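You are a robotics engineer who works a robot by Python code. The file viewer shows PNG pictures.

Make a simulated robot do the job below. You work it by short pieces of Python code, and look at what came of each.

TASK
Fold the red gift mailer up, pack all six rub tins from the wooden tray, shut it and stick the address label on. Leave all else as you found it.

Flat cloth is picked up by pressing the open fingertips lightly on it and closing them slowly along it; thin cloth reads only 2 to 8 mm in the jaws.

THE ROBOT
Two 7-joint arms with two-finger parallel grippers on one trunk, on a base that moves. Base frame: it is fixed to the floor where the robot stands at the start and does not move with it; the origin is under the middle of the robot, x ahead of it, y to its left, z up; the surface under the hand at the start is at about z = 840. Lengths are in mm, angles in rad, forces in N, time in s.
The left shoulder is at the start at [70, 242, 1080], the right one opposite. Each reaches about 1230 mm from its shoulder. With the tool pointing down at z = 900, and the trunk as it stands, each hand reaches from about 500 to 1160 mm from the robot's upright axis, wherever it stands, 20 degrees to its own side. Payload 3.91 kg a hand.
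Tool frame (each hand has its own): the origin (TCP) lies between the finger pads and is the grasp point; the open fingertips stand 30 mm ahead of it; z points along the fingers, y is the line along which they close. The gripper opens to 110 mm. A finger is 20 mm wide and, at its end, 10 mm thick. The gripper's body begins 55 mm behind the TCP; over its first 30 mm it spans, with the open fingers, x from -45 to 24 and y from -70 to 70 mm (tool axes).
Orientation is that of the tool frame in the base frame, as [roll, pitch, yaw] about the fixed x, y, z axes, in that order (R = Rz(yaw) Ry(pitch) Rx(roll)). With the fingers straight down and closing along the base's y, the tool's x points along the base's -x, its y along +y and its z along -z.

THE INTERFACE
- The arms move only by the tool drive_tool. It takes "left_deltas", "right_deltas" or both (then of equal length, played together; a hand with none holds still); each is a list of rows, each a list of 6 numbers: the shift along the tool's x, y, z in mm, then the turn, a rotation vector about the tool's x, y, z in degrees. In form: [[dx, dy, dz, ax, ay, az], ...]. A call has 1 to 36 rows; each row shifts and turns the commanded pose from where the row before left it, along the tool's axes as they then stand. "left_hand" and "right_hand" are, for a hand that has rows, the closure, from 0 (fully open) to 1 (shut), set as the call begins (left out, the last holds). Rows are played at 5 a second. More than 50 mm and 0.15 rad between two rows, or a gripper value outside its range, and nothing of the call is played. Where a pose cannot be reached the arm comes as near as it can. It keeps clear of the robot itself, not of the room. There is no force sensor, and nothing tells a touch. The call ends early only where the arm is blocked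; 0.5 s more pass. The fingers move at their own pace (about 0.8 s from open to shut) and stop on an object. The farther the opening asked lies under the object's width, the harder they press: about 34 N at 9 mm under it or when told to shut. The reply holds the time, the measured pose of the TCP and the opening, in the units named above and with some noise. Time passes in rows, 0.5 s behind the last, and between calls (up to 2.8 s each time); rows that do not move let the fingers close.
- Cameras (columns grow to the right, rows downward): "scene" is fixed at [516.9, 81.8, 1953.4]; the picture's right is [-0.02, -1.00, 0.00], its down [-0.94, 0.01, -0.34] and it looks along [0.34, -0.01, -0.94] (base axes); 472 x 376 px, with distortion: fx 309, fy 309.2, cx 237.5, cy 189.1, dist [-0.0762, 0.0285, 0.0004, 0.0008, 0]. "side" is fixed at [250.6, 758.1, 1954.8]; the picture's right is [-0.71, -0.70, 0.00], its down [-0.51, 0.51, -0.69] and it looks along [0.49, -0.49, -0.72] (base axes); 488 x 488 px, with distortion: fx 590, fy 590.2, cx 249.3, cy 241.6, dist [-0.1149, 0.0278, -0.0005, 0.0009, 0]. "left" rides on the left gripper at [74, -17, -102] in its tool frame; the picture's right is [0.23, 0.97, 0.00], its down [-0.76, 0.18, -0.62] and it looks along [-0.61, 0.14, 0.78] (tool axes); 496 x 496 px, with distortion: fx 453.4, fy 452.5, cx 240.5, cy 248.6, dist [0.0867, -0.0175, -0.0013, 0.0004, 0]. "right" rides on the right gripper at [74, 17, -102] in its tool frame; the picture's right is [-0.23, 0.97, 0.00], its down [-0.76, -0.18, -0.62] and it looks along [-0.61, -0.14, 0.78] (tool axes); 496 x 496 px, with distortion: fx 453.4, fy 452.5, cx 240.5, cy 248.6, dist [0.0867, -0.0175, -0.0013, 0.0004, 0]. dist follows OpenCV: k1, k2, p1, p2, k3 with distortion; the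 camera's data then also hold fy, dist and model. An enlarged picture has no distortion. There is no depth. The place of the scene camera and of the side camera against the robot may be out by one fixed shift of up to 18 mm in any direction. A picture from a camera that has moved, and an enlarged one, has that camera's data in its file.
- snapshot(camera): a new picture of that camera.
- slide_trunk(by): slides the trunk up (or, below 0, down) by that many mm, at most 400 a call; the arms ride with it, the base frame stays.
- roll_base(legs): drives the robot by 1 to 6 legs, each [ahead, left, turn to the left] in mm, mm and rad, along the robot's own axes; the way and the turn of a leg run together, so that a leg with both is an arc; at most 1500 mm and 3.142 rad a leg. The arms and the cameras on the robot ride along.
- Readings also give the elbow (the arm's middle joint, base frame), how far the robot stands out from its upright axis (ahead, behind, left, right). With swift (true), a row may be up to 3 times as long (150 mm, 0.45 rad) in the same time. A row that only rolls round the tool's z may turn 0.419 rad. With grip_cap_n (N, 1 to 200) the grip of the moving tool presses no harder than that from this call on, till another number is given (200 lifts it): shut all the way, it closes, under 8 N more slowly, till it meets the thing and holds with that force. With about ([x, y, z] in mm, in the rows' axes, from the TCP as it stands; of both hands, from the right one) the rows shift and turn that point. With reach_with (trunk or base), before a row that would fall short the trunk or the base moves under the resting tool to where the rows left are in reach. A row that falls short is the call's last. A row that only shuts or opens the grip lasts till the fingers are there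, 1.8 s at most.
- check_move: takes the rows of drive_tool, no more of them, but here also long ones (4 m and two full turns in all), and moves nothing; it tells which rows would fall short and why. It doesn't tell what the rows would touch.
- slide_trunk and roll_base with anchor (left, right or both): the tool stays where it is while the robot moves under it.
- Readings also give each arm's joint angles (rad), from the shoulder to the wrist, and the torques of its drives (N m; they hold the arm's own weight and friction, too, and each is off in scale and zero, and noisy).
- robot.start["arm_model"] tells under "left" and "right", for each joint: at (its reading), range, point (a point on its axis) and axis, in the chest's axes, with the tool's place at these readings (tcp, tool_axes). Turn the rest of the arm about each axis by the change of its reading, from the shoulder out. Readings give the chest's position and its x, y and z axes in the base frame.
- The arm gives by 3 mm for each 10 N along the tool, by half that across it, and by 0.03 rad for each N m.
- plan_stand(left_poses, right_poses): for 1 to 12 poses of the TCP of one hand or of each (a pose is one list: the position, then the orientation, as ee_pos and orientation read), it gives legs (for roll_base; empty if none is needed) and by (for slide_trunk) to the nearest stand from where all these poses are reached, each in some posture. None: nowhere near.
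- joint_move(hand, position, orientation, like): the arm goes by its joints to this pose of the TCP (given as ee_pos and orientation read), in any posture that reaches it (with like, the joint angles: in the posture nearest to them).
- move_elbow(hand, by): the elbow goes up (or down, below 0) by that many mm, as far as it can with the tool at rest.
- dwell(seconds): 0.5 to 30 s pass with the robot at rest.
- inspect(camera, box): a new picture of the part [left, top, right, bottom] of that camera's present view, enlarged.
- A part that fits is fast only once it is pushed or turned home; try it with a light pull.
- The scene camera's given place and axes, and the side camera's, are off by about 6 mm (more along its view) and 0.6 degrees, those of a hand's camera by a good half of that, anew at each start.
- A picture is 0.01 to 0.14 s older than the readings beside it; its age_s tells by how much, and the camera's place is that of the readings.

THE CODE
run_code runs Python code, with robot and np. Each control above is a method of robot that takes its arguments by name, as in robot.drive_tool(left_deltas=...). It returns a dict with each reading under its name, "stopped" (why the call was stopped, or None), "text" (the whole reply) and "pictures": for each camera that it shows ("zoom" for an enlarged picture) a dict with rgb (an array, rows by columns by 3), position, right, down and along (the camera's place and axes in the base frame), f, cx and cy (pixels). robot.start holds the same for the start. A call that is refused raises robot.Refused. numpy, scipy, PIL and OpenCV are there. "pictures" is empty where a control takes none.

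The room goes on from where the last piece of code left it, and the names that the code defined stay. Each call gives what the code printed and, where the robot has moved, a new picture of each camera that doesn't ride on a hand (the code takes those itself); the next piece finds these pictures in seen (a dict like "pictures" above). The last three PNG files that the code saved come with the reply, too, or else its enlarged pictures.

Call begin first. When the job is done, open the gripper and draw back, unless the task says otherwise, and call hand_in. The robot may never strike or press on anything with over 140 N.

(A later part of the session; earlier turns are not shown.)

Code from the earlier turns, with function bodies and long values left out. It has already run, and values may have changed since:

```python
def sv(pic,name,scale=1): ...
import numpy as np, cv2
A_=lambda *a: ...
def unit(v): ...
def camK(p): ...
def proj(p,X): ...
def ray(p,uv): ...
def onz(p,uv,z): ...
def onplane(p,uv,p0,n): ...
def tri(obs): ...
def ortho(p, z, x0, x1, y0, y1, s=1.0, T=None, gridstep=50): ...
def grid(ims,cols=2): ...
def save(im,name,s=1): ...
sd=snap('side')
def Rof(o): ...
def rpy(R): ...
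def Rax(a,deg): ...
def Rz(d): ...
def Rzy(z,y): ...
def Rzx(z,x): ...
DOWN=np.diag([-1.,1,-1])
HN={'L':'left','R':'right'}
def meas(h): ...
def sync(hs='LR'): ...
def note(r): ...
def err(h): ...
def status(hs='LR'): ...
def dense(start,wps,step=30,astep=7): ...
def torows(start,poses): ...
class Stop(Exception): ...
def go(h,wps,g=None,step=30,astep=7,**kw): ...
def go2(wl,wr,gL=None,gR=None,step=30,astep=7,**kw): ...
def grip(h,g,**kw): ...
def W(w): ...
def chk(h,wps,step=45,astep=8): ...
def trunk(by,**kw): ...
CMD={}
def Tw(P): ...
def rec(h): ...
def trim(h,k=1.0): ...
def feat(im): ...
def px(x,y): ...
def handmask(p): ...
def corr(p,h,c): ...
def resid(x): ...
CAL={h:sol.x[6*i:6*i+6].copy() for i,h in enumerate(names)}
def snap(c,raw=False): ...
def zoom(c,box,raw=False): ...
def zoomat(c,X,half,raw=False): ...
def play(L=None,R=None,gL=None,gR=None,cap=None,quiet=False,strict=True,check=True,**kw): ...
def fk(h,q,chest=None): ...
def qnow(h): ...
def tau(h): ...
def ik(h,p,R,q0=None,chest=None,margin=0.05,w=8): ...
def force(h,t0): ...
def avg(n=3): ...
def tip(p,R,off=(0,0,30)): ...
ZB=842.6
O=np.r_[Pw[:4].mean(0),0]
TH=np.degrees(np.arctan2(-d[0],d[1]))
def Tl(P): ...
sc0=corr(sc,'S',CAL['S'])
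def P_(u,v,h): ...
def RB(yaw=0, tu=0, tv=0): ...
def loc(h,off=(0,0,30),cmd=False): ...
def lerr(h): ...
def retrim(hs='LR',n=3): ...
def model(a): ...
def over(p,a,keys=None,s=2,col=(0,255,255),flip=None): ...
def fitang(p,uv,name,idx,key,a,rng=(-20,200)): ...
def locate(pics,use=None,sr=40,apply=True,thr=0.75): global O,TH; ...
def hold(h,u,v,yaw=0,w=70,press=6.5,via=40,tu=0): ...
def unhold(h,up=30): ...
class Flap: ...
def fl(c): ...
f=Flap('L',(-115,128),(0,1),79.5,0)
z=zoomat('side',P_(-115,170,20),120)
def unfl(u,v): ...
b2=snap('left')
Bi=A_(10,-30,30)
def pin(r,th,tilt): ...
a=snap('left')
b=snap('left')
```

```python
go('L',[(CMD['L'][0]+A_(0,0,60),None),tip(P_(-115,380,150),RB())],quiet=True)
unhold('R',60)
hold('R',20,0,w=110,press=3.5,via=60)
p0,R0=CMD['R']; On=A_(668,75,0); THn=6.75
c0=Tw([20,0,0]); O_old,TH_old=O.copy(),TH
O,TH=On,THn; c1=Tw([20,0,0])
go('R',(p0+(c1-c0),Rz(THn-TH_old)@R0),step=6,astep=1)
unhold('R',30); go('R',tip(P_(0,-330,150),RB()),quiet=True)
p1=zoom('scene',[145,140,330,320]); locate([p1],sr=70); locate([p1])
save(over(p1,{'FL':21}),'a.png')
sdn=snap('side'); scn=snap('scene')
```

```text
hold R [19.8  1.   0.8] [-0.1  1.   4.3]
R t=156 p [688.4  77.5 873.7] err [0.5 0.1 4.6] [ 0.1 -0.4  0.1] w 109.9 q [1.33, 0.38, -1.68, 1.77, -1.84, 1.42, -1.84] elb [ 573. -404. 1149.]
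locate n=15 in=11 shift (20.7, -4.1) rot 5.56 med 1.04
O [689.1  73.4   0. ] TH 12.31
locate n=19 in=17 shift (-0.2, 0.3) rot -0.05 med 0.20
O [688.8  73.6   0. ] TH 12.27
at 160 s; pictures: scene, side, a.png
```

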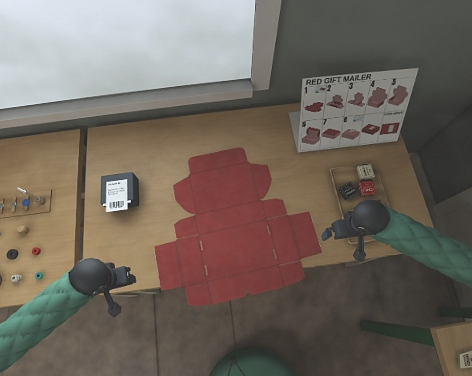

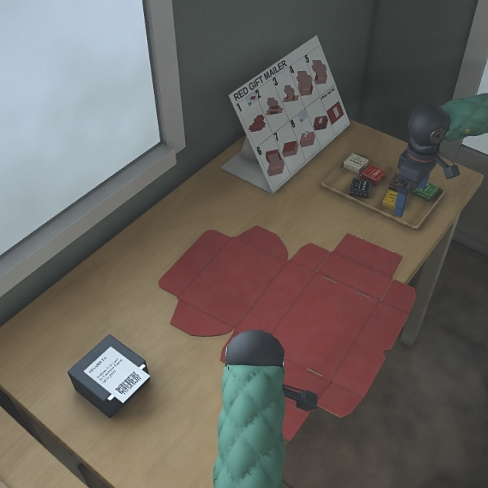

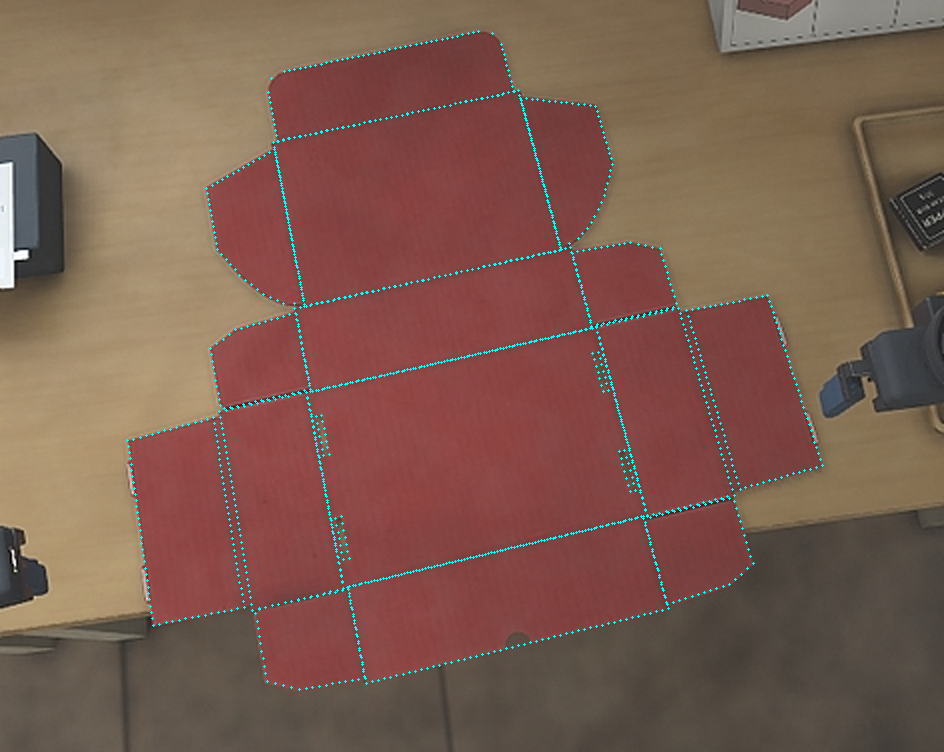

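```python
def slide(h,On,THn,u=20,v=0,press=6,w=110,yaw=0):
    global O,TH
    hold(h,u,v,w=w,press=press,via=60,yaw=yaw)
    p0,R0=CMD[h]; c0=Tw([u,v,0]); d=THn-TH
    O,TH=A_(On[0],On[1],0),THn; c1=Tw([u,v,0])
    go(h,(p0+(c1-c0),Rz(d)@R0),step=3,astep=0.6)
    unhold(h,30)
slide('R',(670,75),8.0)
go('R',tip(P_(0,-330,150),RB()),quiet=True)
p1=zoom('scene',[145,140,330,320]); locate([p1],sr=70); locate([p1])
save(ortho(p1,ZB,-180,60,-320,320,1.6,T=Tw,gridstep=20),'a.png')
```

```text
hold R [18.9  0.7  0.8] [-1.2  0.7  6.8]
R t=166 p [690.3  78.7 873.2] err [0.5 0.9 6.6] [ 0.1 -0.5  0.2] w 110.4 q [1.33, 0.38, -1.68, 1.76, -1.85, 1.41, -1.87] elb [ 570. -405. 1154.]
locate n=19 in=17 shift (4.5, -2.2) rot 2.69 med 0.46
O [674.8  73.5   0. ] TH 10.69
locate n=19 in=17 shift (0.0, 0.0) rot 0.05 med 0.22
O [674.8  73.5   0. ] TH 10.73
at 170 s; pictures: scene, side, a.png
```

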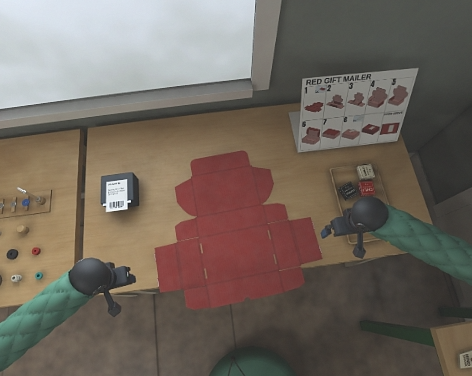

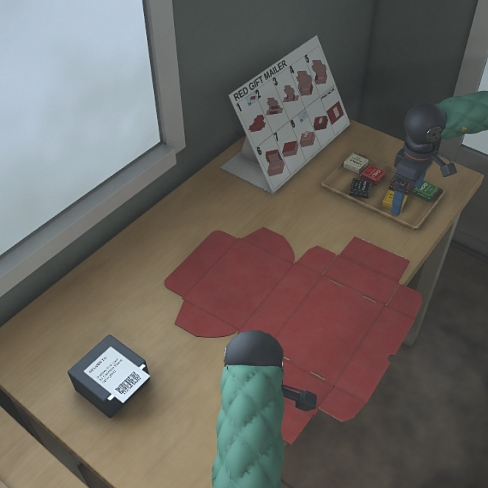

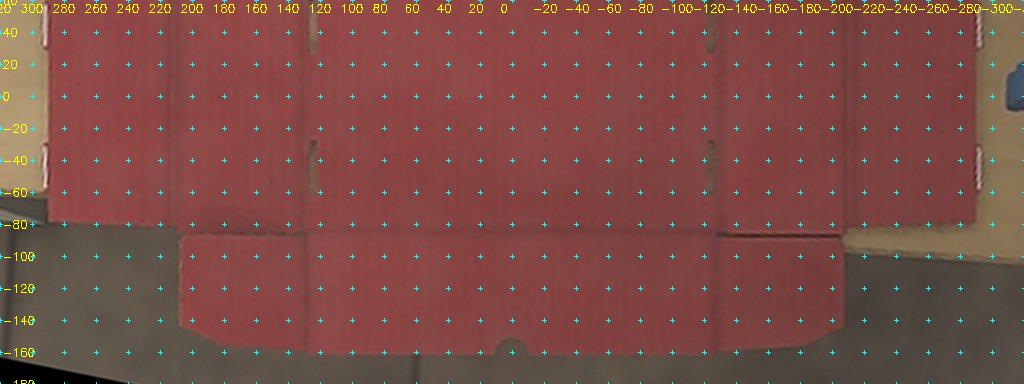

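```python
hold('R',0,-30,w=110,press=5,via=60)
Rl=RB(); OFs=(0,-10,30)
go('L',[tip(P_(-106,186,70),Rl,OFs),tip(P_(-106,186,28),Rl,OFs)],g=1,quiet=True)
a=retrim('L',2); t0=a['L'][3:]
for th in [10,0,-10,-18,-25]:
    t=np.radians(th); go('L',tip(P_(-106,128+60*np.cos(t),60*np.sin(t)),Rl,OFs),step=5,quiet=True); print(th,loc('L',OFs),lerr('L'),force('L',t0))
i1=snap('left')
go('L',tip(P_(-106,186,40),Rl,OFs),step=10,quiet=True)
go('L',tip(P_(-175,170,20),RB(0,40,0)),g=0,quiet=True)
i2=snap('left')
save(grid([over(i1,{'FL':-24},['FL','F','SL'],1,flip=1),over(i2,{'FL':0},['FL','F','SL'],1,flip=1),fl('left')],3),'a.png')
```

```text
hold R [ -1.9 -29.8   0.8] [-1.9  0.2  5.8]
trim {'L': array([ 0.2, -0.8, -0.4])}
10 [-105.8  188.    11.4] [0.1 1.  1. ] [ 1.4 -1.8 -2.5]
0 [-103.5  189.5    1.1] [2.5 1.7 1. ] [ 1.7 -2.5 -1.6]
-10 [-106.   189.    -9.5] [0.  2.1 0.8] [ 1.6 -1.6  0.1]
-18 [-105.8  186.4  -18.1] [0.1 1.5 0.3] [ 2.2 -2.8 -1.3]
-25 [-103.8  182.7  -26.4] [ 2.2  0.6 -1.1] [ 3.2 -4.4 -3.3]
CHECK: left hand would fall short: row 5, 6 (row 5: joint 4 at its end (1 is at the shoulder); short by 16.0 mm and 0.105 rad; the last pose is in reach with the trunk moved by 50.0 mm; with reach_with the robot looks for a place from which the rows are in reach)
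Traceback (most recent call last):
  File "code25", line 9, in <module>
    go('L',tip(P_(-175,170,20),RB(0,40,0)),g=0,quiet=True)
    ~~^^^^^^^^^^^^^^^^^^^^^^^^^^^^^^^^^^^^^^^^^^^^^^^^^^^^
Stop: unreachable
at 184 s; pictures: scene, side
```

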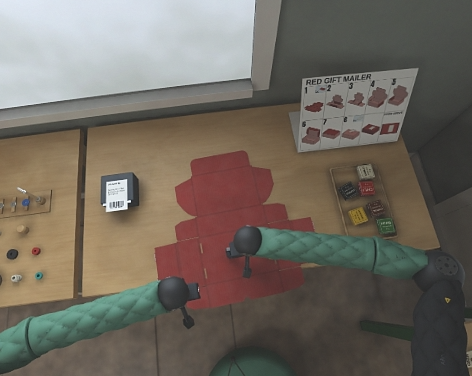

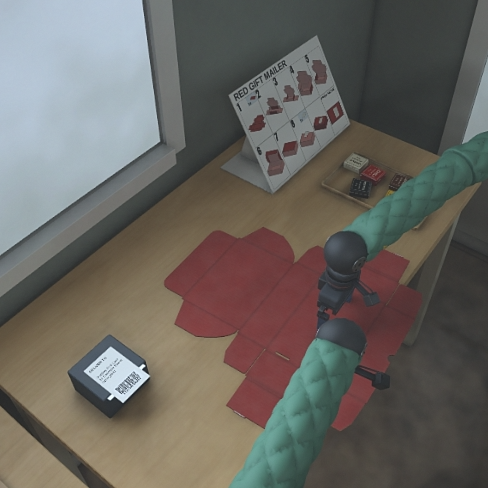

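```python
go('L',tip(P_(-100,170,25),RB(0,25,0)),g=0)
i2=snap('left')
save(grid([over(i1,{'FL':-24},['FL','F','SL'],1,flip=1),over(i2,{'FL':0},['FL','F','SL'],1,flip=1),fl('left')],3),'a.png')
```

```text
L t=185 p [533.1 221.3 895.2] err [0.7 1.8 0.4] [-0.2 -0.3  0.1] w 110.4 q [1.2, 1.03, -1.71, 2.44, 0.64, -1.47, 1.7] elb [ 355.  691. 1160.]
at 185 s; pictures: scene, side, a.png
```

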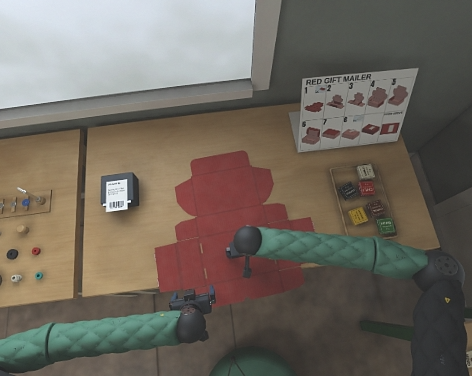

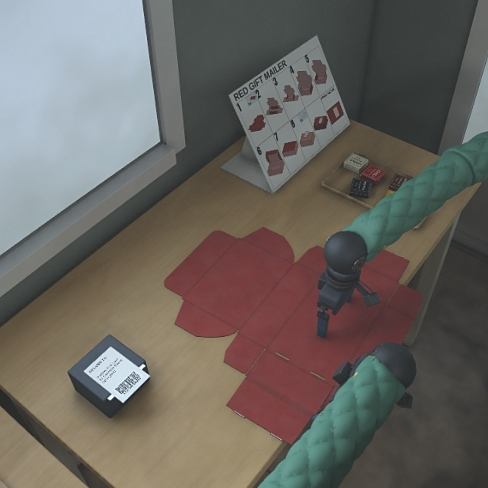

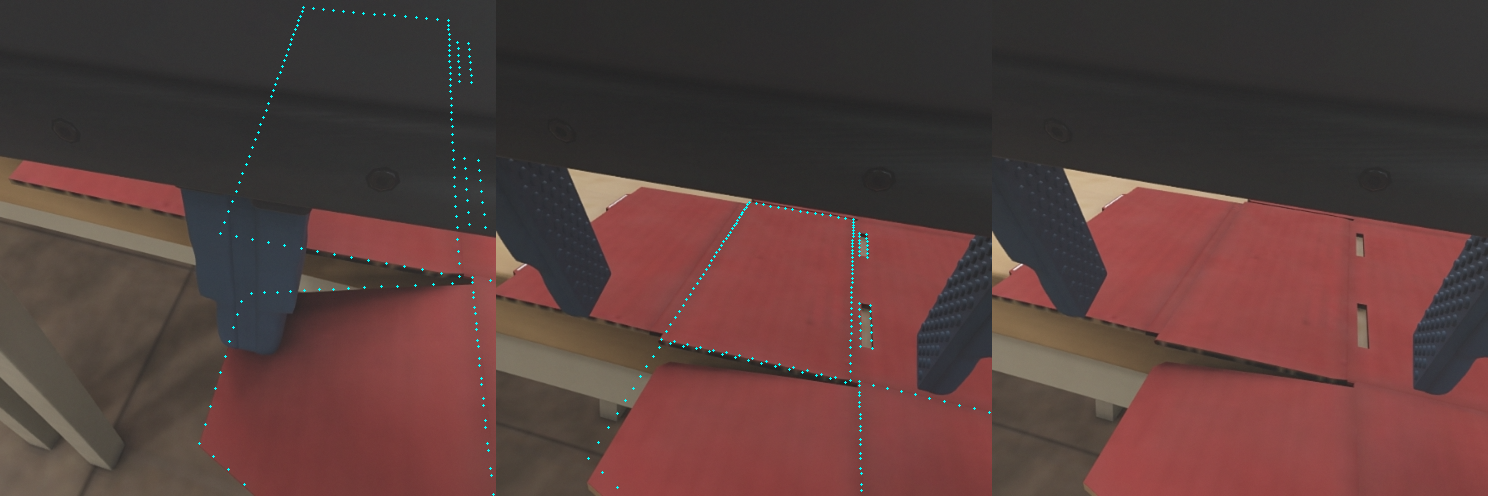

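```python
lib9=r'''
from matplotlib.path import Path as MPath
'''
lib9=r'''
def Hm(p,ax,deg):
    M=np.eye(4); R=Rax(ax,deg); p=np.array(p,float); M[:3,:3]=R; M[:3,3]=p-R@p; return M
def ap(M,p): return M[:3,:3]@np.array(p,float)+M[:3,3]
def samples(a,step=6):
    out={}
    for n,poly in model(a).items():
        if n.startswith('slot'): continue
        c=poly.mean(0); E=np.vstack([np.linspace(poly[i],poly[(i+1)%len(poly)],max(2,int(np.linalg.norm(poly[i]-poly[(i+1)%len(poly)])/step)+1)) for i in range(len(poly))])
        k=int(np.linalg.norm(E-c,axis=1).max()/step)+1
        out[n]=Tw(np.vstack([c+(E-c)*t for t in np.linspace(0,1,k+1)[1:]])+[0,0,ZB])
    return out
def prims(h,w):
    cy=17 if h=='R' else -17
    B={'f+':((-10,w/2,-55),(10,w/2+12,30)),'f-':((-10,-w/2-12,-55),(10,-w/2,30)),
       'body':((-45,-max(58,w/2+15),-90),(24,max(58,w/2+15),-55)),'hous':((-35,-58,-120),(32,58,-90)),'cam':((52,cy-24,-126),(100,cy+24,-80)),'brk':((20,cy-14,-150),(70,cy+14,-105))}
    return B
def hdist(h,pose,w,Pts):
    p,R=pose; Q=(Pts-p)@R; out={}
    for n,(lo,hi) in prims(h,w).items():
        d=np.maximum(np.array(lo)-Q,Q-np.array(hi)); out[n]=(np.linalg.norm(np.maximum(d,0),axis=1)+np.minimum(d.max(1),0)).min()
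    out['ball']=np.linalg.norm(Q-[0,0,-190],axis=1).min()-60
    out['neck']=np.linalg.norm(Q-[0,0,-135],axis=1).min()-45
    return out
def hpts(h,pose,w):
    p,R=pose; L=[]
    for n,(lo,hi) in prims(h,w).items():
        g=np.stack(np.meshgrid(*[np.linspace(lo[i],hi[i],max(2,int((hi[i]-lo[i])/15)+1)) for i in range(3)]),-1).reshape(-1,3); L.append(g)
    rs=np.random.RandomState(0).randn(300,3); rs/=np.linalg.norm(rs,axis=1)[:,None]
    L+= [rs*60+[0,0,-190],rs*45+[0,0,-135]]
    return np.vstack(L)@R.T+p
def clear(h,pose,w,a,lim=15,other=None):
    res=[]
    for n,Pts in samples(a).items():
        for k,d in hdist(h,pose,w,Pts).items():
            if d<lim: res.append('%s/%s %.0f'%(k,n,d))
    p,R=pose
    for n,(lo,hi) in prims(h,w).items():
        g=np.stack(np.meshgrid(*zip(lo,hi)),-1).reshape(-1,3)@R.T+p; z=g[:,2].min()-840.2
        if z<lim: res.append('%s/table %.0f'%(n,z))
    z=(p+R@[0,0,-190])[2]-60-840
    if z<lim: res.append('ball/table %.0f'%z)
    if other is not None:
        d=hdist(h,pose,w,hpts(*other)); k=min(d,key=d.get)
        if d[k]<40: res.append('%s/OTHER %.0f'%(k,d[k]))
    return ', '.join(res)
def reach(h,poses,start=None):
    # dry run from the present pose through the given poses
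    n=len(poses); idx=np.unique(np.linspace(0,n-1,min(n,30)).round().astype(int))
    r=robot.check_move(**{HN[h]+'_deltas':torows(CMD[h],[poses[i] for i in idx])}); return r['text']
'''
open('lib9.py','w').write(lib9); exec(lib9)
def backpose(th,ul,vl,incl,roll,w,dl=None):
    te=th if th<21 else 21+0.2*(th-21); de=te*1.075*(ul-162)/(ul-84.5) if dl is None else dl
    M=Hm((84.5,0,-1.1),(0,-1,0),th)@Hm((162,0,-1.1),(0,-1,0),de)
    c=ap(M,(ul,vl,-2.4)); R=Rz(TH)@Rax([1,0,0],-incl)@Rax([0,-1,0],roll)@Rax([1,0,0],90)@Rz(-180)@DOWN
    return tip(P_(*c),R,(0,w/2,30)),{'B':th,'lid':de,'FL':-8}
RL_=RB(0,55,0); Lhold=tip(P_(-35,-10,0),RL_,(10,0,30))
plan=[(4,258,-166,28,5,50),(10,250,-150,20,15,50),(20,235,-132,15,30,50),(35,215,-124,15,45,50),(60,200,-122,15,70,50),(90,200,-122,15,95,50),(110,200,-122,15,105,50),(130,200,-122,15,112,50)]
PP=[]
for q in plan:
    pose,a=backpose(*q); PP.append(pose); print(q[0],round(a['lid']),clear('R',pose,50,a,other=('L',Lhold,110)),'| L:',clear('L',Lhold,110,a,lim=30))
f=Flap('R',(260,-119),(0,-1),68,-180,w=50,lean=-1)
print(reach('R',[tip(P_(100,-200,120),RB(-60)),tip(P_(150,-200,120),RB(-120)),f.pA(74,0,3,0,60),f.pA(68,0,3,0),f.pA(68,17,3,25),f.pA(68,17,60,25)]+PP))
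print(reach('L',[tip(P_(100,100,120),RB()),tip(P_(260,0,0),RB()),tip(P_(100,0,80),RB()),Lhold]))
```

```text
4 2 f+/DR -6, f+/table 5 | L: f+/floor 1, f-/floor 1, f+/F 29, f-/F 29, cam/F 7, f+/table 2, f-/table 2, cam/table -8
10 6 f+/DR -6 | L: f+/floor 1, f-/floor 1, f+/F 29, f-/F 29, cam/F 7, f+/table 2, f-/table 2, cam/table -8
20 10 f+/lid 12, f+/DR -6 | L: f+/floor 1, f-/floor 1, f+/F 29, f-/F 29, cam/F 7, f+/table 2, f-/table 2, cam/table -8
35 10 f+/lid 4, f+/DR -6 | L: f+/floor 1, f-/floor 1, f+/F 29, f-/F 29, cam/F 7, f+/table 2, f-/table 2, cam/table -8
60 10 f+/lid 2, f+/DR -4, body/DR 12 | L: f+/floor 1, f-/floor 1, f+/F 29, f-/F 29, cam/F 7, f+/table 2, f-/table 2, cam/table -8
90 12 f+/lid 3, f+/DR 0, body/DR 11 | L: f+/floor 1, f-/floor 1, f+/F 29, f-/F 29, cam/F 7, f+/table 2, f-/table 2, cam/table -8
110 14 f+/lid 3, f+/DR -1, body/DR 13 | L: f+/floor 1, f-/floor 1, f+/F 29, f-/F 29, cam/F 7, f+/table 2, f-/table 2, cam/table -8
130 15 f+/lid 3, f+/DR -2 | L: f+/floor 1, f-/floor 1, f+/F 29, f-/F 29, cam/F 7, ball/T 18, f+/table 2, f-/table 2, cam/table -8
every row is in reach
left hand would fall short: row 3, 4 (row 3: the arm would meet the other arm; short by 43.0 mm and 0.0 rad; another posture of the arm reaches the last pose; with reach_with the robot looks for a place from which the rows are in reach)
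at 185 s; pictures: scene, side
```

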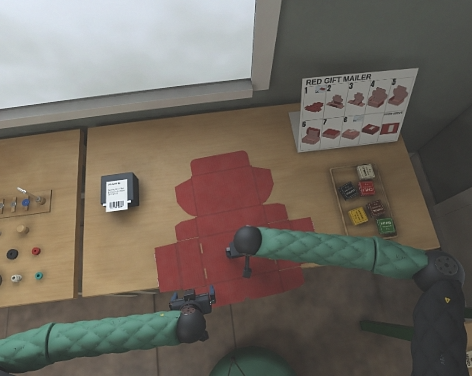

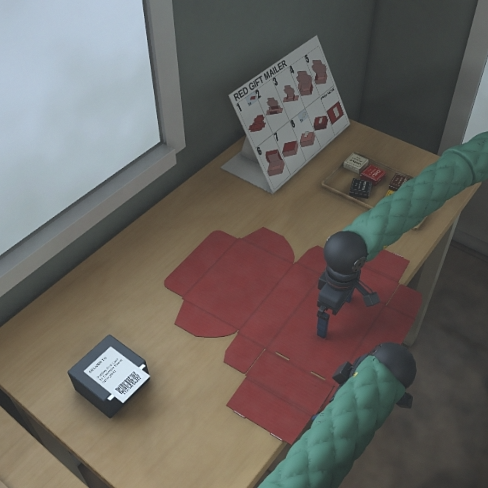

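```python
sdc=corr(sd,'D',CAL['D'])
for n,a,b in [('card TL',(303,78),(227,97)),('card TR',(419,68),(317,36)),('card BL',(299,152),(272,192)),('card BR',(397,141),(351,123))]:
    print(n,tri([(sc0,a),(sdc,b)]))
zA=zoom('scene',[85,160,155,220]); zB=zoom('side',[60,325,160,425])
save(grid([zA['rgb'],zB['rgb']]),'a.png',1.5)
```

```text
card TL (array([1231.2, -157.7, 1089.7]), [1.2, 1.2])
card TR (array([1276.1, -579.9, 1094. ]), [1.8, 1.8])
card BL (array([1075.9, -176.9,  838.5]), [2.0, 2.0])
card BR (array([1115.4, -585.5,  850.2]), [1.0, 1.0])
at 185 s; pictures: a.png
```

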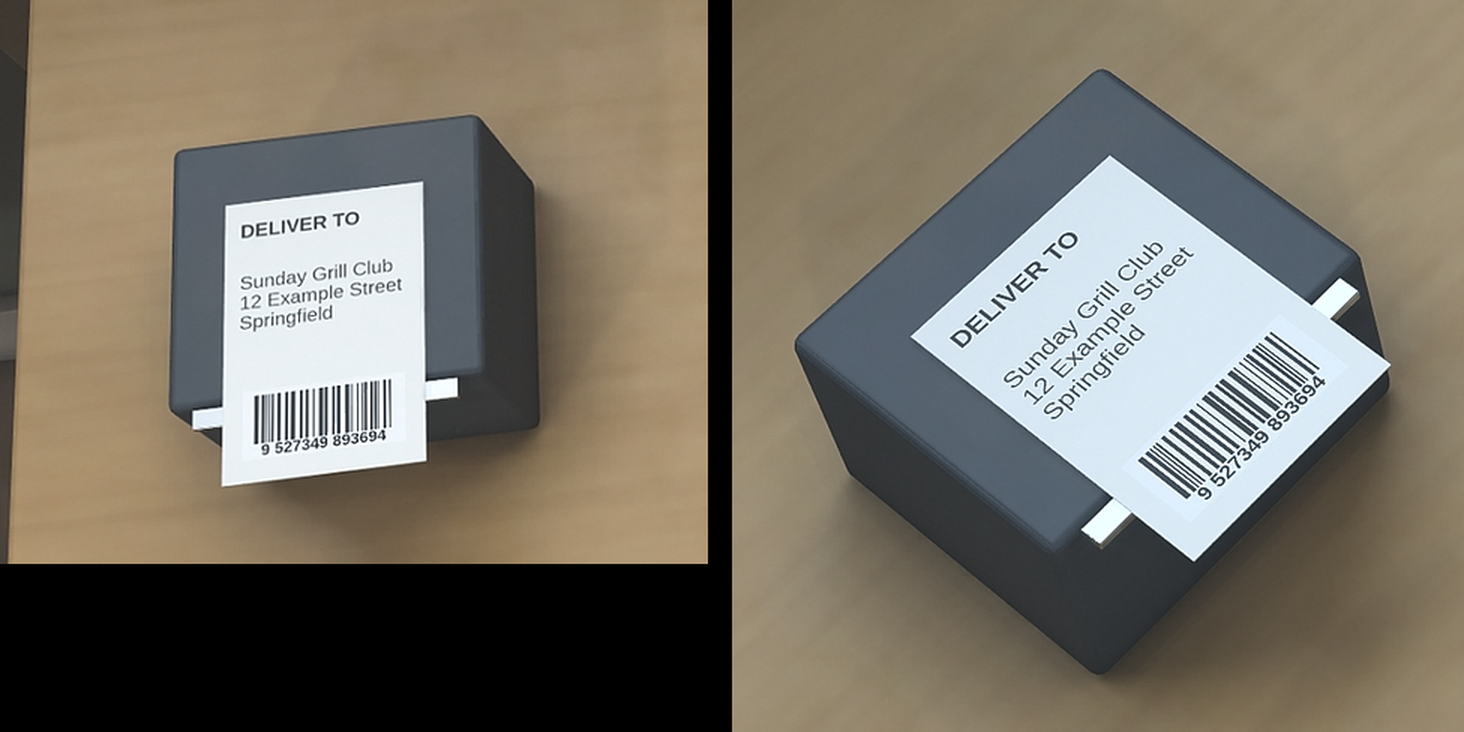

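```python
LAB=[tri([(zA,A_(a)/1.5),(zB,(A_(b)-[732,0])/1.5)]) for a,b in [((226,206),(911,336)),((423,182),(1110,156)),((427,461),(1391,365)),((222,486),(1195,561)),((176,152),(796,345)),((476,116),(1102,70))]]
for l in LAB: print(l)
unhold('R',40)
go('L',[tip(P_(-100,200,110),RB())],quiet=True)
f=Flap('R',(260,-119),(0,-1),68,-180,w=50,lean=-1)
go('R',[tip(P_(60,-200,130),RB(-60)),tip(P_(150,-220,130),RB(-120)),f.pA(90,0,3,0,80)],quiet=True)
locate([zoom('scene',[145,140,330,320])])
go('L',[tip(P_(200,50,100),RB())],quiet=True)
hold('L',260,30,w=90,press=6.5)
f.approach(); f.touch()
P=[f.pA(f.rc,a,3,25*np.clip((a-3.5)/11,0,1),-2.3) for a in [1.7,3.5,5.5,8,10.5,13,15.5]]
P+=[f.pA(f.rc,17,t,25,-2.3) for t in [9,15,21,27,33,39,45,51,57]]
play(R=P); print(loc('R',f.A))
save(grid([snap('right')['rgb'],fl('left'),zoomat('scene',P_(250,-170,20),120)['rgb']],3),'a.png')
```

```text
(array([924. , 547.7, 917. ]), [0.3, 0.3])
(array([933. , 472.6, 916.8]), [0.2, 0.2])
(array([820.4, 459. , 916.6]), [0.2, 0.2])
(array([811.3, 534.1, 917.1]), [0.0, 0.0])
(array([947.7, 571.4, 913.5]), [0.2, 0.2])
(array([961.3, 455.6, 914.4]), [0.2, 0.2])
locate n=18 in=16 shift (0.1, 0.2) rot 0.00 med 0.28
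O [674.9  73.6   0. ] TH 10.73
hold L [261.5  30.8   0.4] [1.4 0.8 6.9]
trim {'R': array([-2.6, -0.6, -0.8])}
down [ 271.  -192.1   -0.3] [ 3.5  2.2 -3.7]
 r 69.0 meas 69.2 f -1.0; r 68.0 meas 67.3 f -0.9; r 67.0 meas 67.2 f -0.1; r 66.0 meas 66.9 f 2.8; r 65.0 meas 65.8 f 5.5; r 64.0 meas 65.8 f 4.6; r 63.0 meas 64.3 f 7.4;
R t=210 p [954.  -58.9 892.8] err [0.7 2.9 0.6] [-0.1  0.1 -0.3] w 49.8 q [0.95, 0.54, -1.07, 1.32, -1.33, 0.77, 0.35] elb [ 473. -491. 1016.]
[ 271.2 -176.7   16.7]
at 211 s; pictures: scene, side, a.png
```

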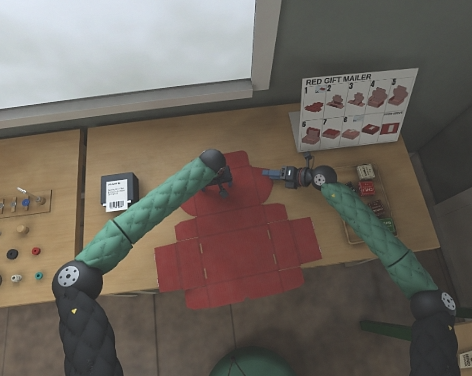

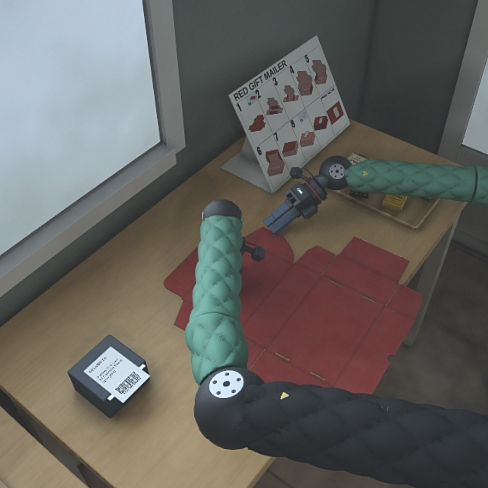

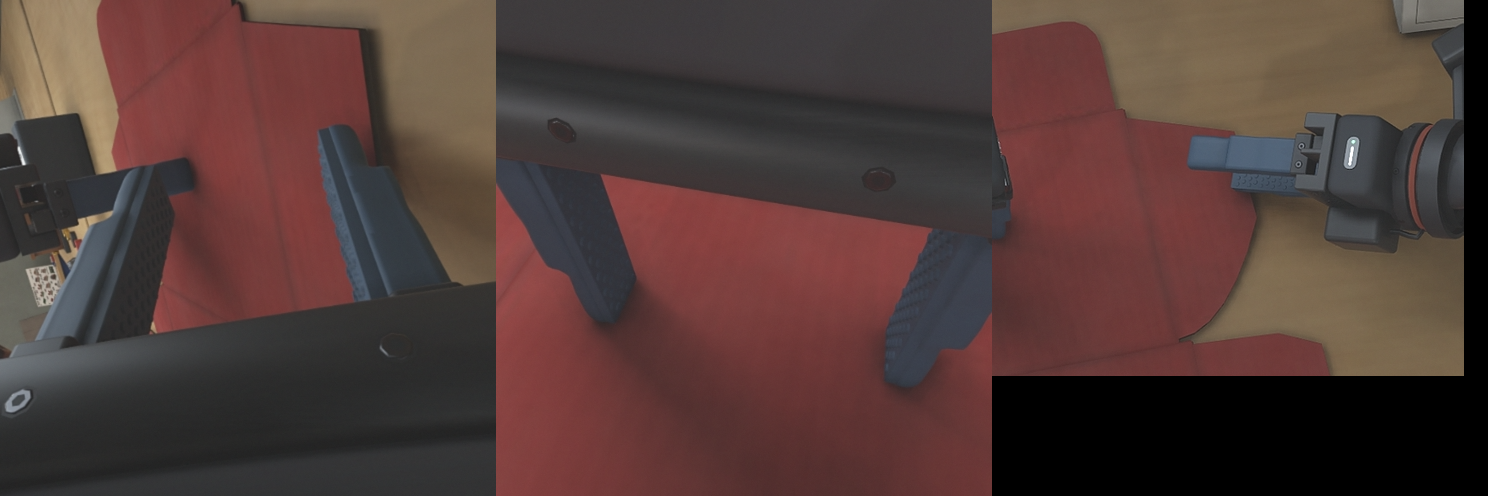

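```python
f=Flap('R',(260,-119),(0,-1),68,-180,w=70,lean=-1)
go('R',[f.pA(90,0,3,0,60)],g=W(70),quiet=True)
locate([zoom('scene',[145,140,330,320])]); locate([snap('right')],apply=False)
go('R',[f.pA(75,0,3,0,10),f.pA(75,0,3,0,2)],quiet=True,step=12)
a=avg(2); f.t0=a['R'][3:]; print(a['R'][:3])
for hh in [-2,-3.5,-5]:
    go('R',f.pA(73,0,3,0,hh),quiet=True); print(hh,loc('R',f.A),force('R',f.t0)@Rz(TH))
z=zoomat('right',P_(262,-187,0),35)
save(grid([over(z,{},['DR'],1),over(snap('right'),{},None,1)]),'a.png')
```

```text
locate n=17 in=15 shift (0.3, 0.5) rot 0.08 med 0.32
O [675.1  74.2   0. ] TH 10.81
too few 1
[1.5 1.3 0.8]
-2 [ 270.6 -190.5   -2.6] [-2.4 -0.3  3.4]
-3.5 [ 271.5 -191.2   -2.2] [ 0.3 -0.5  2.1]
-5 [ 271.5 -191.3   -2.3] [-5.2  0.1  6.2]
at 217 s; pictures: scene, side, a.png
```

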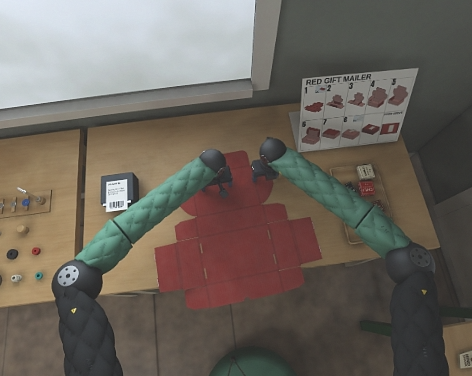

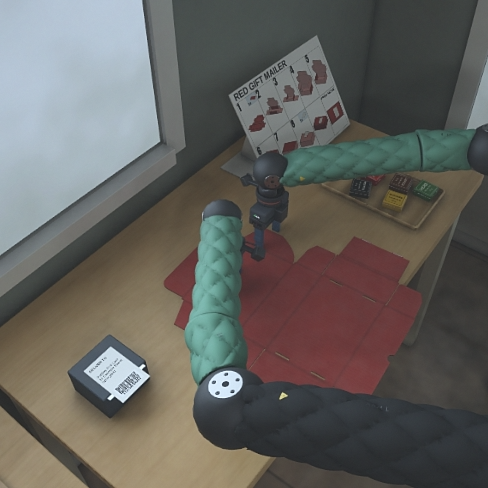

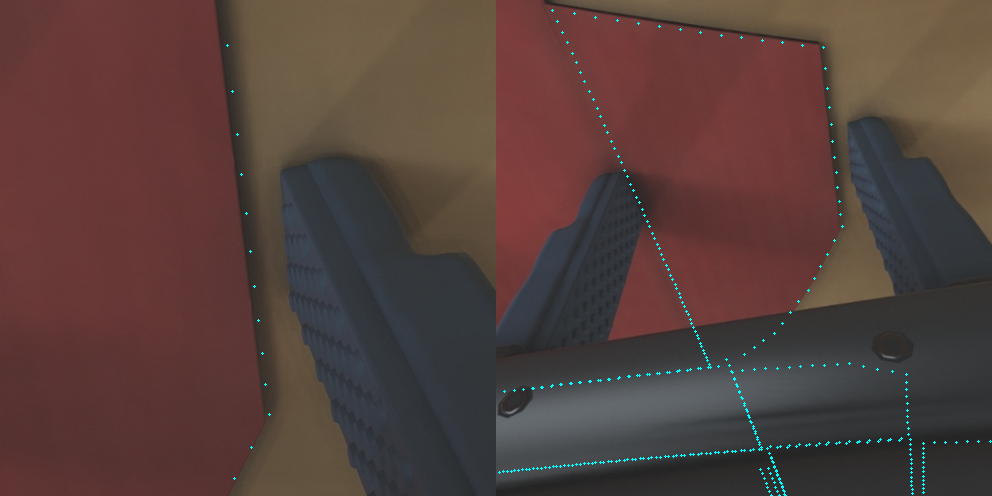

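```python
ims=[]
for r in [69,67,65]:
    go('R',f.pA(r,0,3,0,-3.8),quiet=True); print(r,f.r(),loc('R',f.A),force('R',f.t0)@Rz(TH))
f.rc=65
ims.append(zoomat('right',P_(262,-187,0),35)['rgb'])
P=[f.pA(f.rc,a,3,25*np.clip((a-4)/11,0,1),-3) for a in [1.7,4,6,8,10.5,13,15.5]]
play(R=P); print(loc('R',f.A),force('R',f.t0)@Rz(TH))
ims+=[zoomat('right',P_(262,-184,15),35)['rgb'],snap('right')['rgb']]
save(grid(ims,3),'a.png')
```

```text
69 68.18890135689901 [ 270.5 -187.2   -2.4] [-0.1 -1.2  2.2]
67 67.0433318646767 [ 271.4 -186.1   -1.7] [-4.9 -3.7  3.6]
65 66.7260975747451 [ 271.4 -185.8   -1.7] [-2.4 -6.6  3.7]
R t=221 p [948.8 -26.5 879.7] err [ 2.1 -2.  -2. ] [-0.5  0.  -0.1] w 71.0 q [1.32, 0.44, -1.6, 1.41, -2.1, 1.08, 0.92] elb [ 561. -439. 1156.]
[ 271.5 -184.3   12.6] [-4.  -5.5  2.8]
at 221 s; pictures: scene, side, a.png
```

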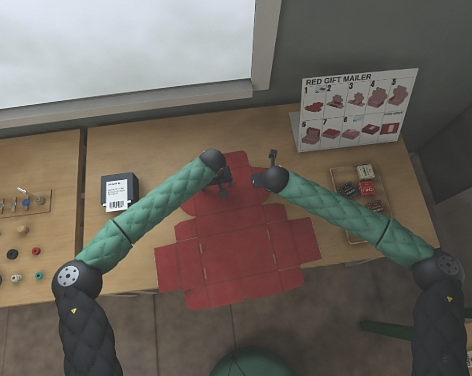

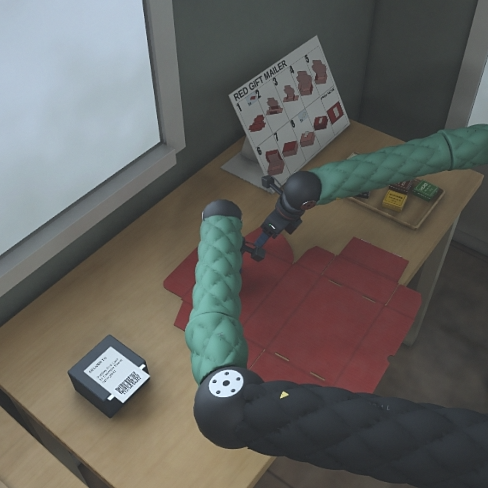

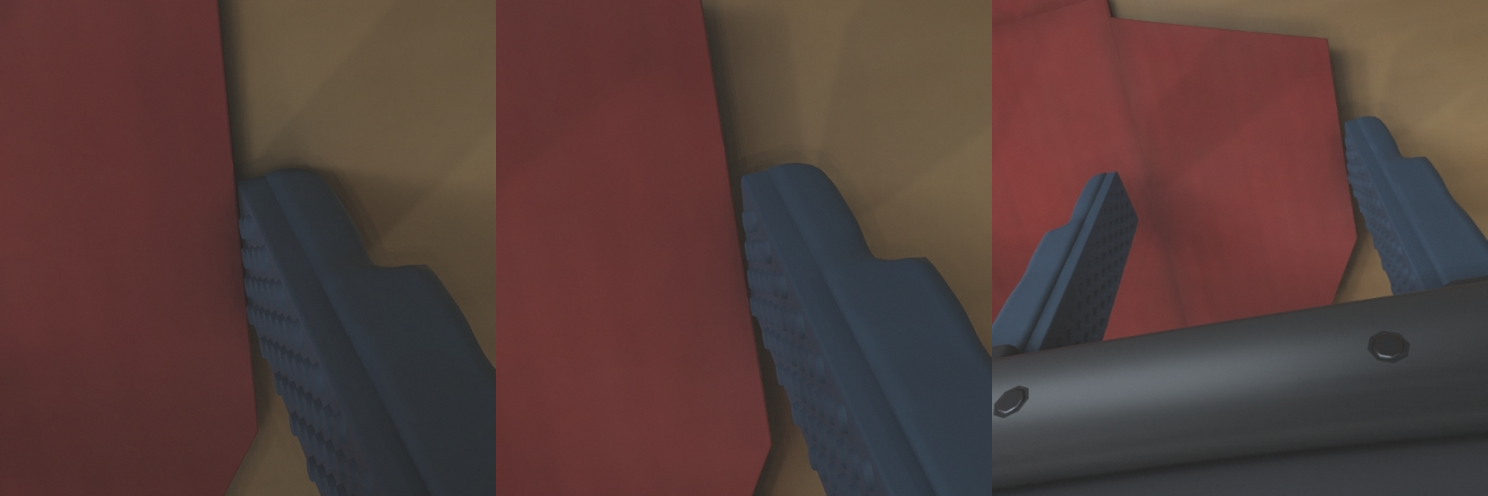

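```python
lib10=r'''
def fR(s,tilt,tw,bias=0):
    sg=np.sign(np.cross([0,0,1.],-s.x*s.lean)@(-s.e))
    return Rz(TH+bias*sg)@Rax(s.ax,tilt)@Rax(np.cross([0,0,1.],s.x*s.lean),tw)@s.R0
def fpA(s,r,th,tilt,tw,h0=-2,bias=0):
    t=np.radians(th); q=s.c+s.e*r*np.cos(t)-s.x*10*s.lean
    return tip(P_(q[0],q[1],h0+r*np.sin(t)),s.R(tilt,tw,bias),s.A)
def fapproach(s,via=40):
    h=s.h
    go(h,[s.pA(s.L+7,0,3,0,via,5),s.pA(s.L+7,0,3,0,3,5)+(12,)],g=W(s.w),quiet=True)
    a=retrim(h,2); s.t0=a[h][3:]
    go(h,s.pA(s.L+6,0,3,0,-4.2,5),quiet=True); print('down',loc(h,s.A),force(h,s.t0))
def ftouch(s):
    h=s.h
    for r in np.arange(s.L+1,s.L-6.1,-1.5):
        go(h,s.pA(r,0,3,0,-4,5),quiet=True); f=(force(h,s.t0)@Rz(TH))@s.e; m=(loc(h,s.A)-s.c)@s.e; print(' r %.1f meas %.1f h %.1f f %.1f'%(r,m,loc(h,s.A)[2],f),end=';')
        s.rc=r
        if f>5.5 and m-r>1.3 and r<s.L-1: break
    print()
def flift1(s,hh=16):
    P=[]
    for z in np.linspace(2,hh,7):
        P.append(s.pA(s.rc,np.degrees(np.arcsin(z/s.rc)),3,s.tw*np.clip((z-4)/(hh-4),0,1),-3,5))
    s.th=np.degrees(np.arcsin(hh/s.rc))
    P+=[s.pA(s.rc,s.th,6,s.tw,-3,2),s.pA(s.rc,s.th,10,s.tw,-3,0)]
    play(**{s.h:P},quiet=True); print('lifted',loc(s.h,s.A),force(s.h,s.t0)@Rz(TH))
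Flap.R=fR; Flap.pA=fpA; Flap.approach=fapproach; Flap.touch=ftouch; Flap.lift1=flift1
'''
open('lib10.py','w').write(lib10); exec(lib10)
go('R',[f.pA(76,8,3,25,3),f.pA(76,0,3,0,15)],quiet=True,step=8)
f.approach(via=15); print(loc('R',f.A),loc('R',f.B)); f.touch()
ims=[zoomat('right',P_(262,-187,0),35)['rgb']]
f.lift1(18)
ims+=[zoomat('right',P_(262,-184,15),35)['rgb'],over(snap('right'),{'DR':14},['DR'],1)]
save(grid(ims,3),'a.png')
```

```text
trim {'R': array([ 1.9, -0.3,  1.7])}
down [ 269.1 -193.1   -1.6] [ 3.6 -0.5  4.4]
[ 269.1 -193.1   -1.6] [ 249.2 -194.7   -1.5]
 r 69.0 meas 69.7 h -2.8 f 5.3; r 67.5 meas 67.2 h -2.4 f 4.0; r 66.0 meas 67.0 h -2.4 f 6.4; r 64.5 meas 66.1 h -1.0 f 5.9;
lifted [ 268.1 -179.3   13.9] [ 6.1  2.2 -1.2]
at 229 s; pictures: scene, side, a.png
```

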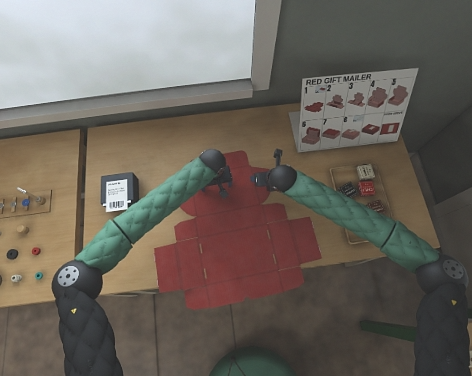

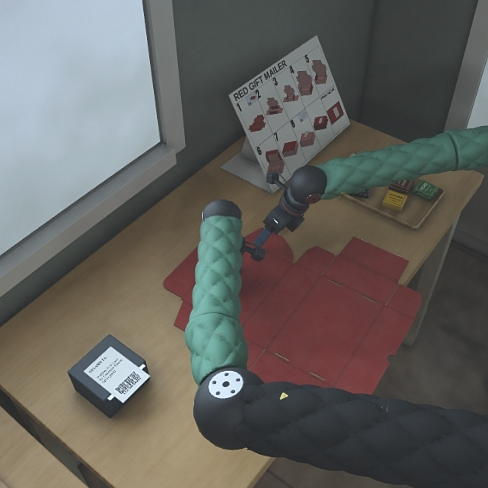

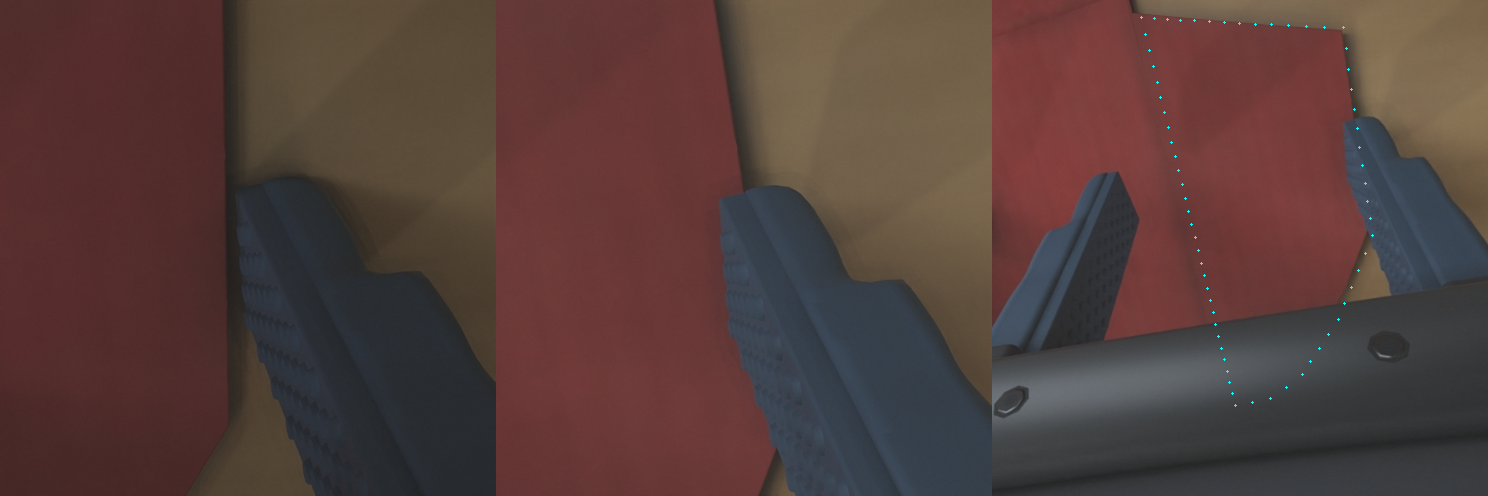

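```python
go('R',[f.pA(80,0,3,25,35),f.pA(85,0,3,0,35)],quiet=True,step=8)
locate([zoom('scene',[145,140,330,320])]); print(lerr('L'),loc('L'),err('L'))
a=snap('right')
go('R',[f.pA(95,0,50,0,25)],quiet=True)
b=snap('right'); c=zoomat('right',P_(262,-187,0),45)
save(grid([over(a,{},['DR'],1),over(b,{},['DR'],1),over(c,{},['DR'],1)],3),'a.png')
```

```text
locate n=17 in=15 shift (0.2, 1.1) rot 0.21 med 0.29
O [675.1  75.4   0. ] TH 11.02
[2.  2.1 6.8] [261.7  29.1   0.3] (array([1.5, 2.5, 6.8]), array([-0.1, -0.2, -0. ]))
at 233 s; pictures: scene, side, a.png
```

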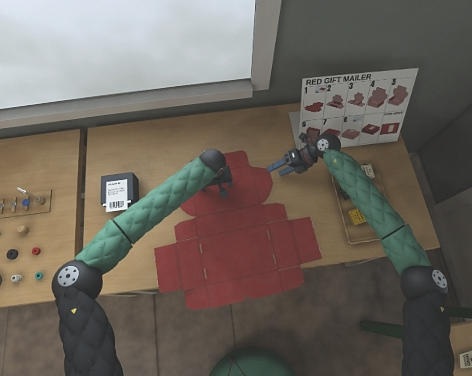

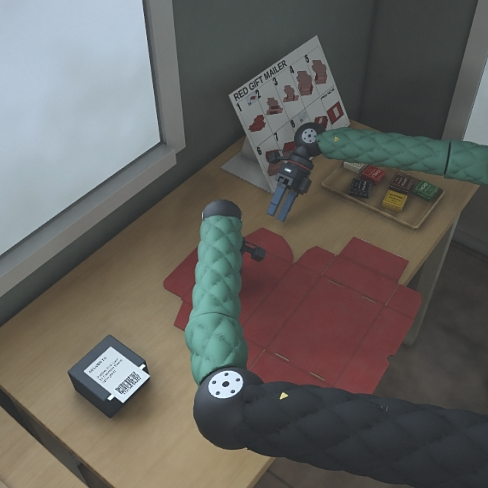

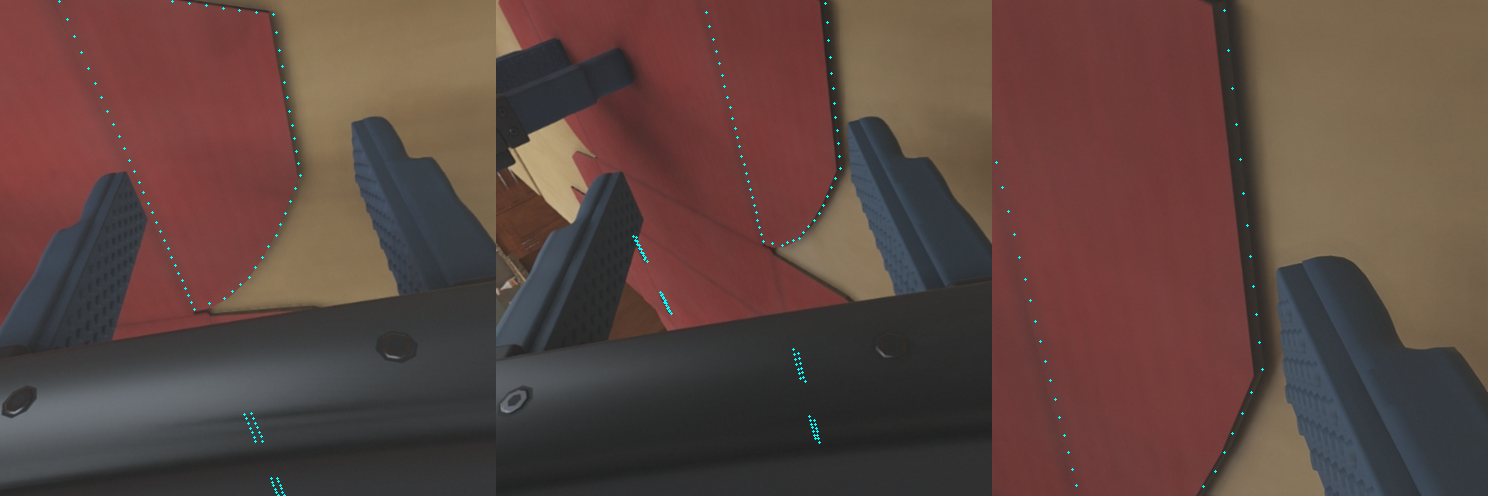

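```python
lib11=r'''
def fapproach(s,via=40):
    h=s.h; b=s.bias
    go(h,[s.pA(s.L+7,0,s.t1,0,via,b),s.pA(s.L+7,0,s.t1,0,3,b)+(12,)],g=W(s.w),quiet=True)
    a=retrim(h,2); s.t0=a[h][3:]
    go(h,s.pA(s.L+6,0,s.t1,0,-4.2,b),quiet=True); print('down',loc(h,s.A),force(h,s.t0))
def ftouch(s,rmin=6.1):
    h=s.h
    for r in np.arange(s.L+1,s.L-rmin,-1.5):
        go(h,s.pA(r,0,s.t1,0,-4,s.bias),quiet=True); f=(force(h,s.t0)@Rz(TH))@s.e; m=(loc(h,s.A)-s.c)@s.e; print(' r %.1f meas %.1f h %.1f f %.1f'%(r,m,loc(h,s.A)[2],f),end=';')
        s.rc=r
        if f>5.5 and m-r>1.3 and r<s.L-1: break
    print()
def flift1(s,hh=16,tilt=30):
    P=[]
    for z in np.linspace(2,hh,7):
        P.append(s.pA(s.rc,np.degrees(np.arcsin(z/s.rc)),s.t1,s.tw*np.clip((z-5)/(hh-5),0,1),-3,s.bias))
    s.th=np.degrees(np.arcsin(hh/s.rc))
    for t in np.linspace(s.t1,tilt,6)[1:]: P.append(s.pA(s.rc,s.th,t,s.tw,-3,0))
    play(**{s.h:P},quiet=True); print('lifted',loc(s.h,s.A),loc(s.h,s.B),force(s.h,s.t0)@Rz(TH))
Flap.approach=fapproach; Flap.touch=ftouch; Flap.lift1=flift1; Flap.bias=0.8; Flap.t1=2.6
'''
open('lib11.py','w').write(lib11); exec(lib11)
f=Flap('R',(258,-119),(0,-1),68,-180,w=70,lean=1,tw=20)
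unhold('L',10); hold('L',260,30,w=90,press=8,via=10)
f.approach(via=25); f.touch()
ims=[zoomat('right',P_(262,-187,0),35)['rgb']]
f.lift1(20,8)
ims+=[zoomat('right',P_(262,-184,15),35)['rgb'],over(snap('right'),{'DR':15},['DR'],1)]
save(grid(ims,3),'a.png')
```

```text
hold L [261.6  30.1   1. ] [1.5 0.2 9. ]
trim {'R': array([-0.7,  1.9, -0.9])}
down [ 247.  -193.2   -2. ] [-5.2 -1.9  5.8]
 r 69.0 meas 69.5 h -3.4 f 3.9; r 67.5 meas 68.8 h -2.0 f 3.0; r 66.0 meas 67.7 h -1.5 f 5.2; r 64.5 meas 67.1 h -1.4 f 5.6;
lifted [ 248.3 -182.2   16.7] [ 267.1 -181.3    9.9] [-3.8 -9.2  0.9]
at 243 s; pictures: scene, side, a.png
```

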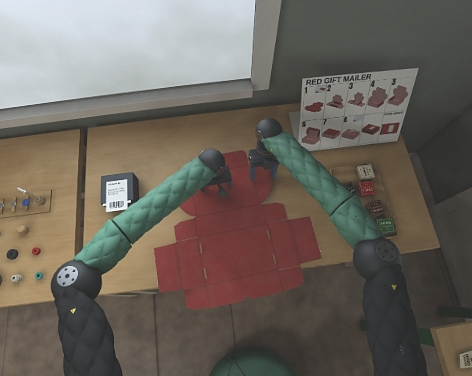

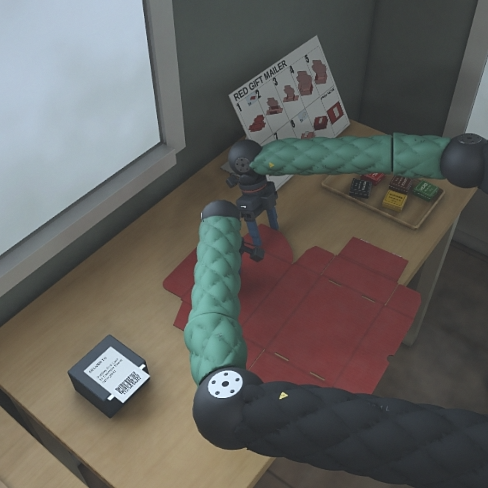

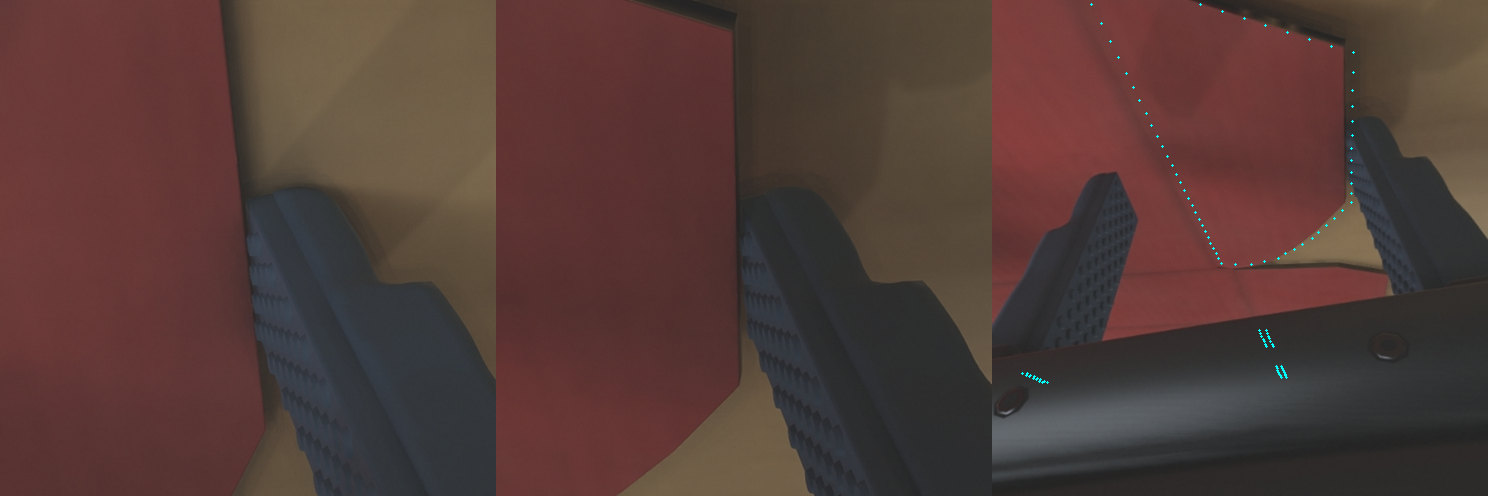

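```python
P=[f.pA(f.rc+0.7*k,f.th,t,20,-3,0) for k,t in enumerate([14,20,26,32,38,44])]
play(R=P,quiet=True); print(loc('R',f.A),loc('R',f.B),force('R',f.t0)@Rz(TH))
ims=[over(snap('right'),{'DR':15},['DR'],1)]
b0=loc('R',f.B,True)
P=[tip(P_(b0[0],b0[1]+d,hh),f.R(t,tw),f.B) for d,hh,t,tw in [(2,b0[2]-0.5,50,18),(4,b0[2]-1,55,13),(7,10,59,7),(10,9.5,62,0)]]
go('R',P); print(loc('R',f.A),loc('R',f.B),force('R',f.t0)@Rz(TH))
ims+=[over(snap('right'),{'DR':15},['DR'],1),zoomat('scene',P_(250,-170,20),100)['rgb']]
save(grid(ims,3),'a.png')
```

```text
[ 246.4 -183.6   18.1] [ 265.3 -178.9   13.2] [ 8.  -3.9 -3.5]
R t=247 p [960.3 -52.8 896.3] err [-1.  -1.6 -0.8] [-0.4  0.2  0.1] w 70.3 q [1.04, 0.38, -1.05, 0.97, -1.07, 1.3, 0.09] elb [ 527. -414. 1036.]
[ 245.3 -170.5    8.7] [ 265.3 -170.5    8.6] [16.8 -1.4 -3.8]
at 247 s; pictures: scene, side, a.png
```

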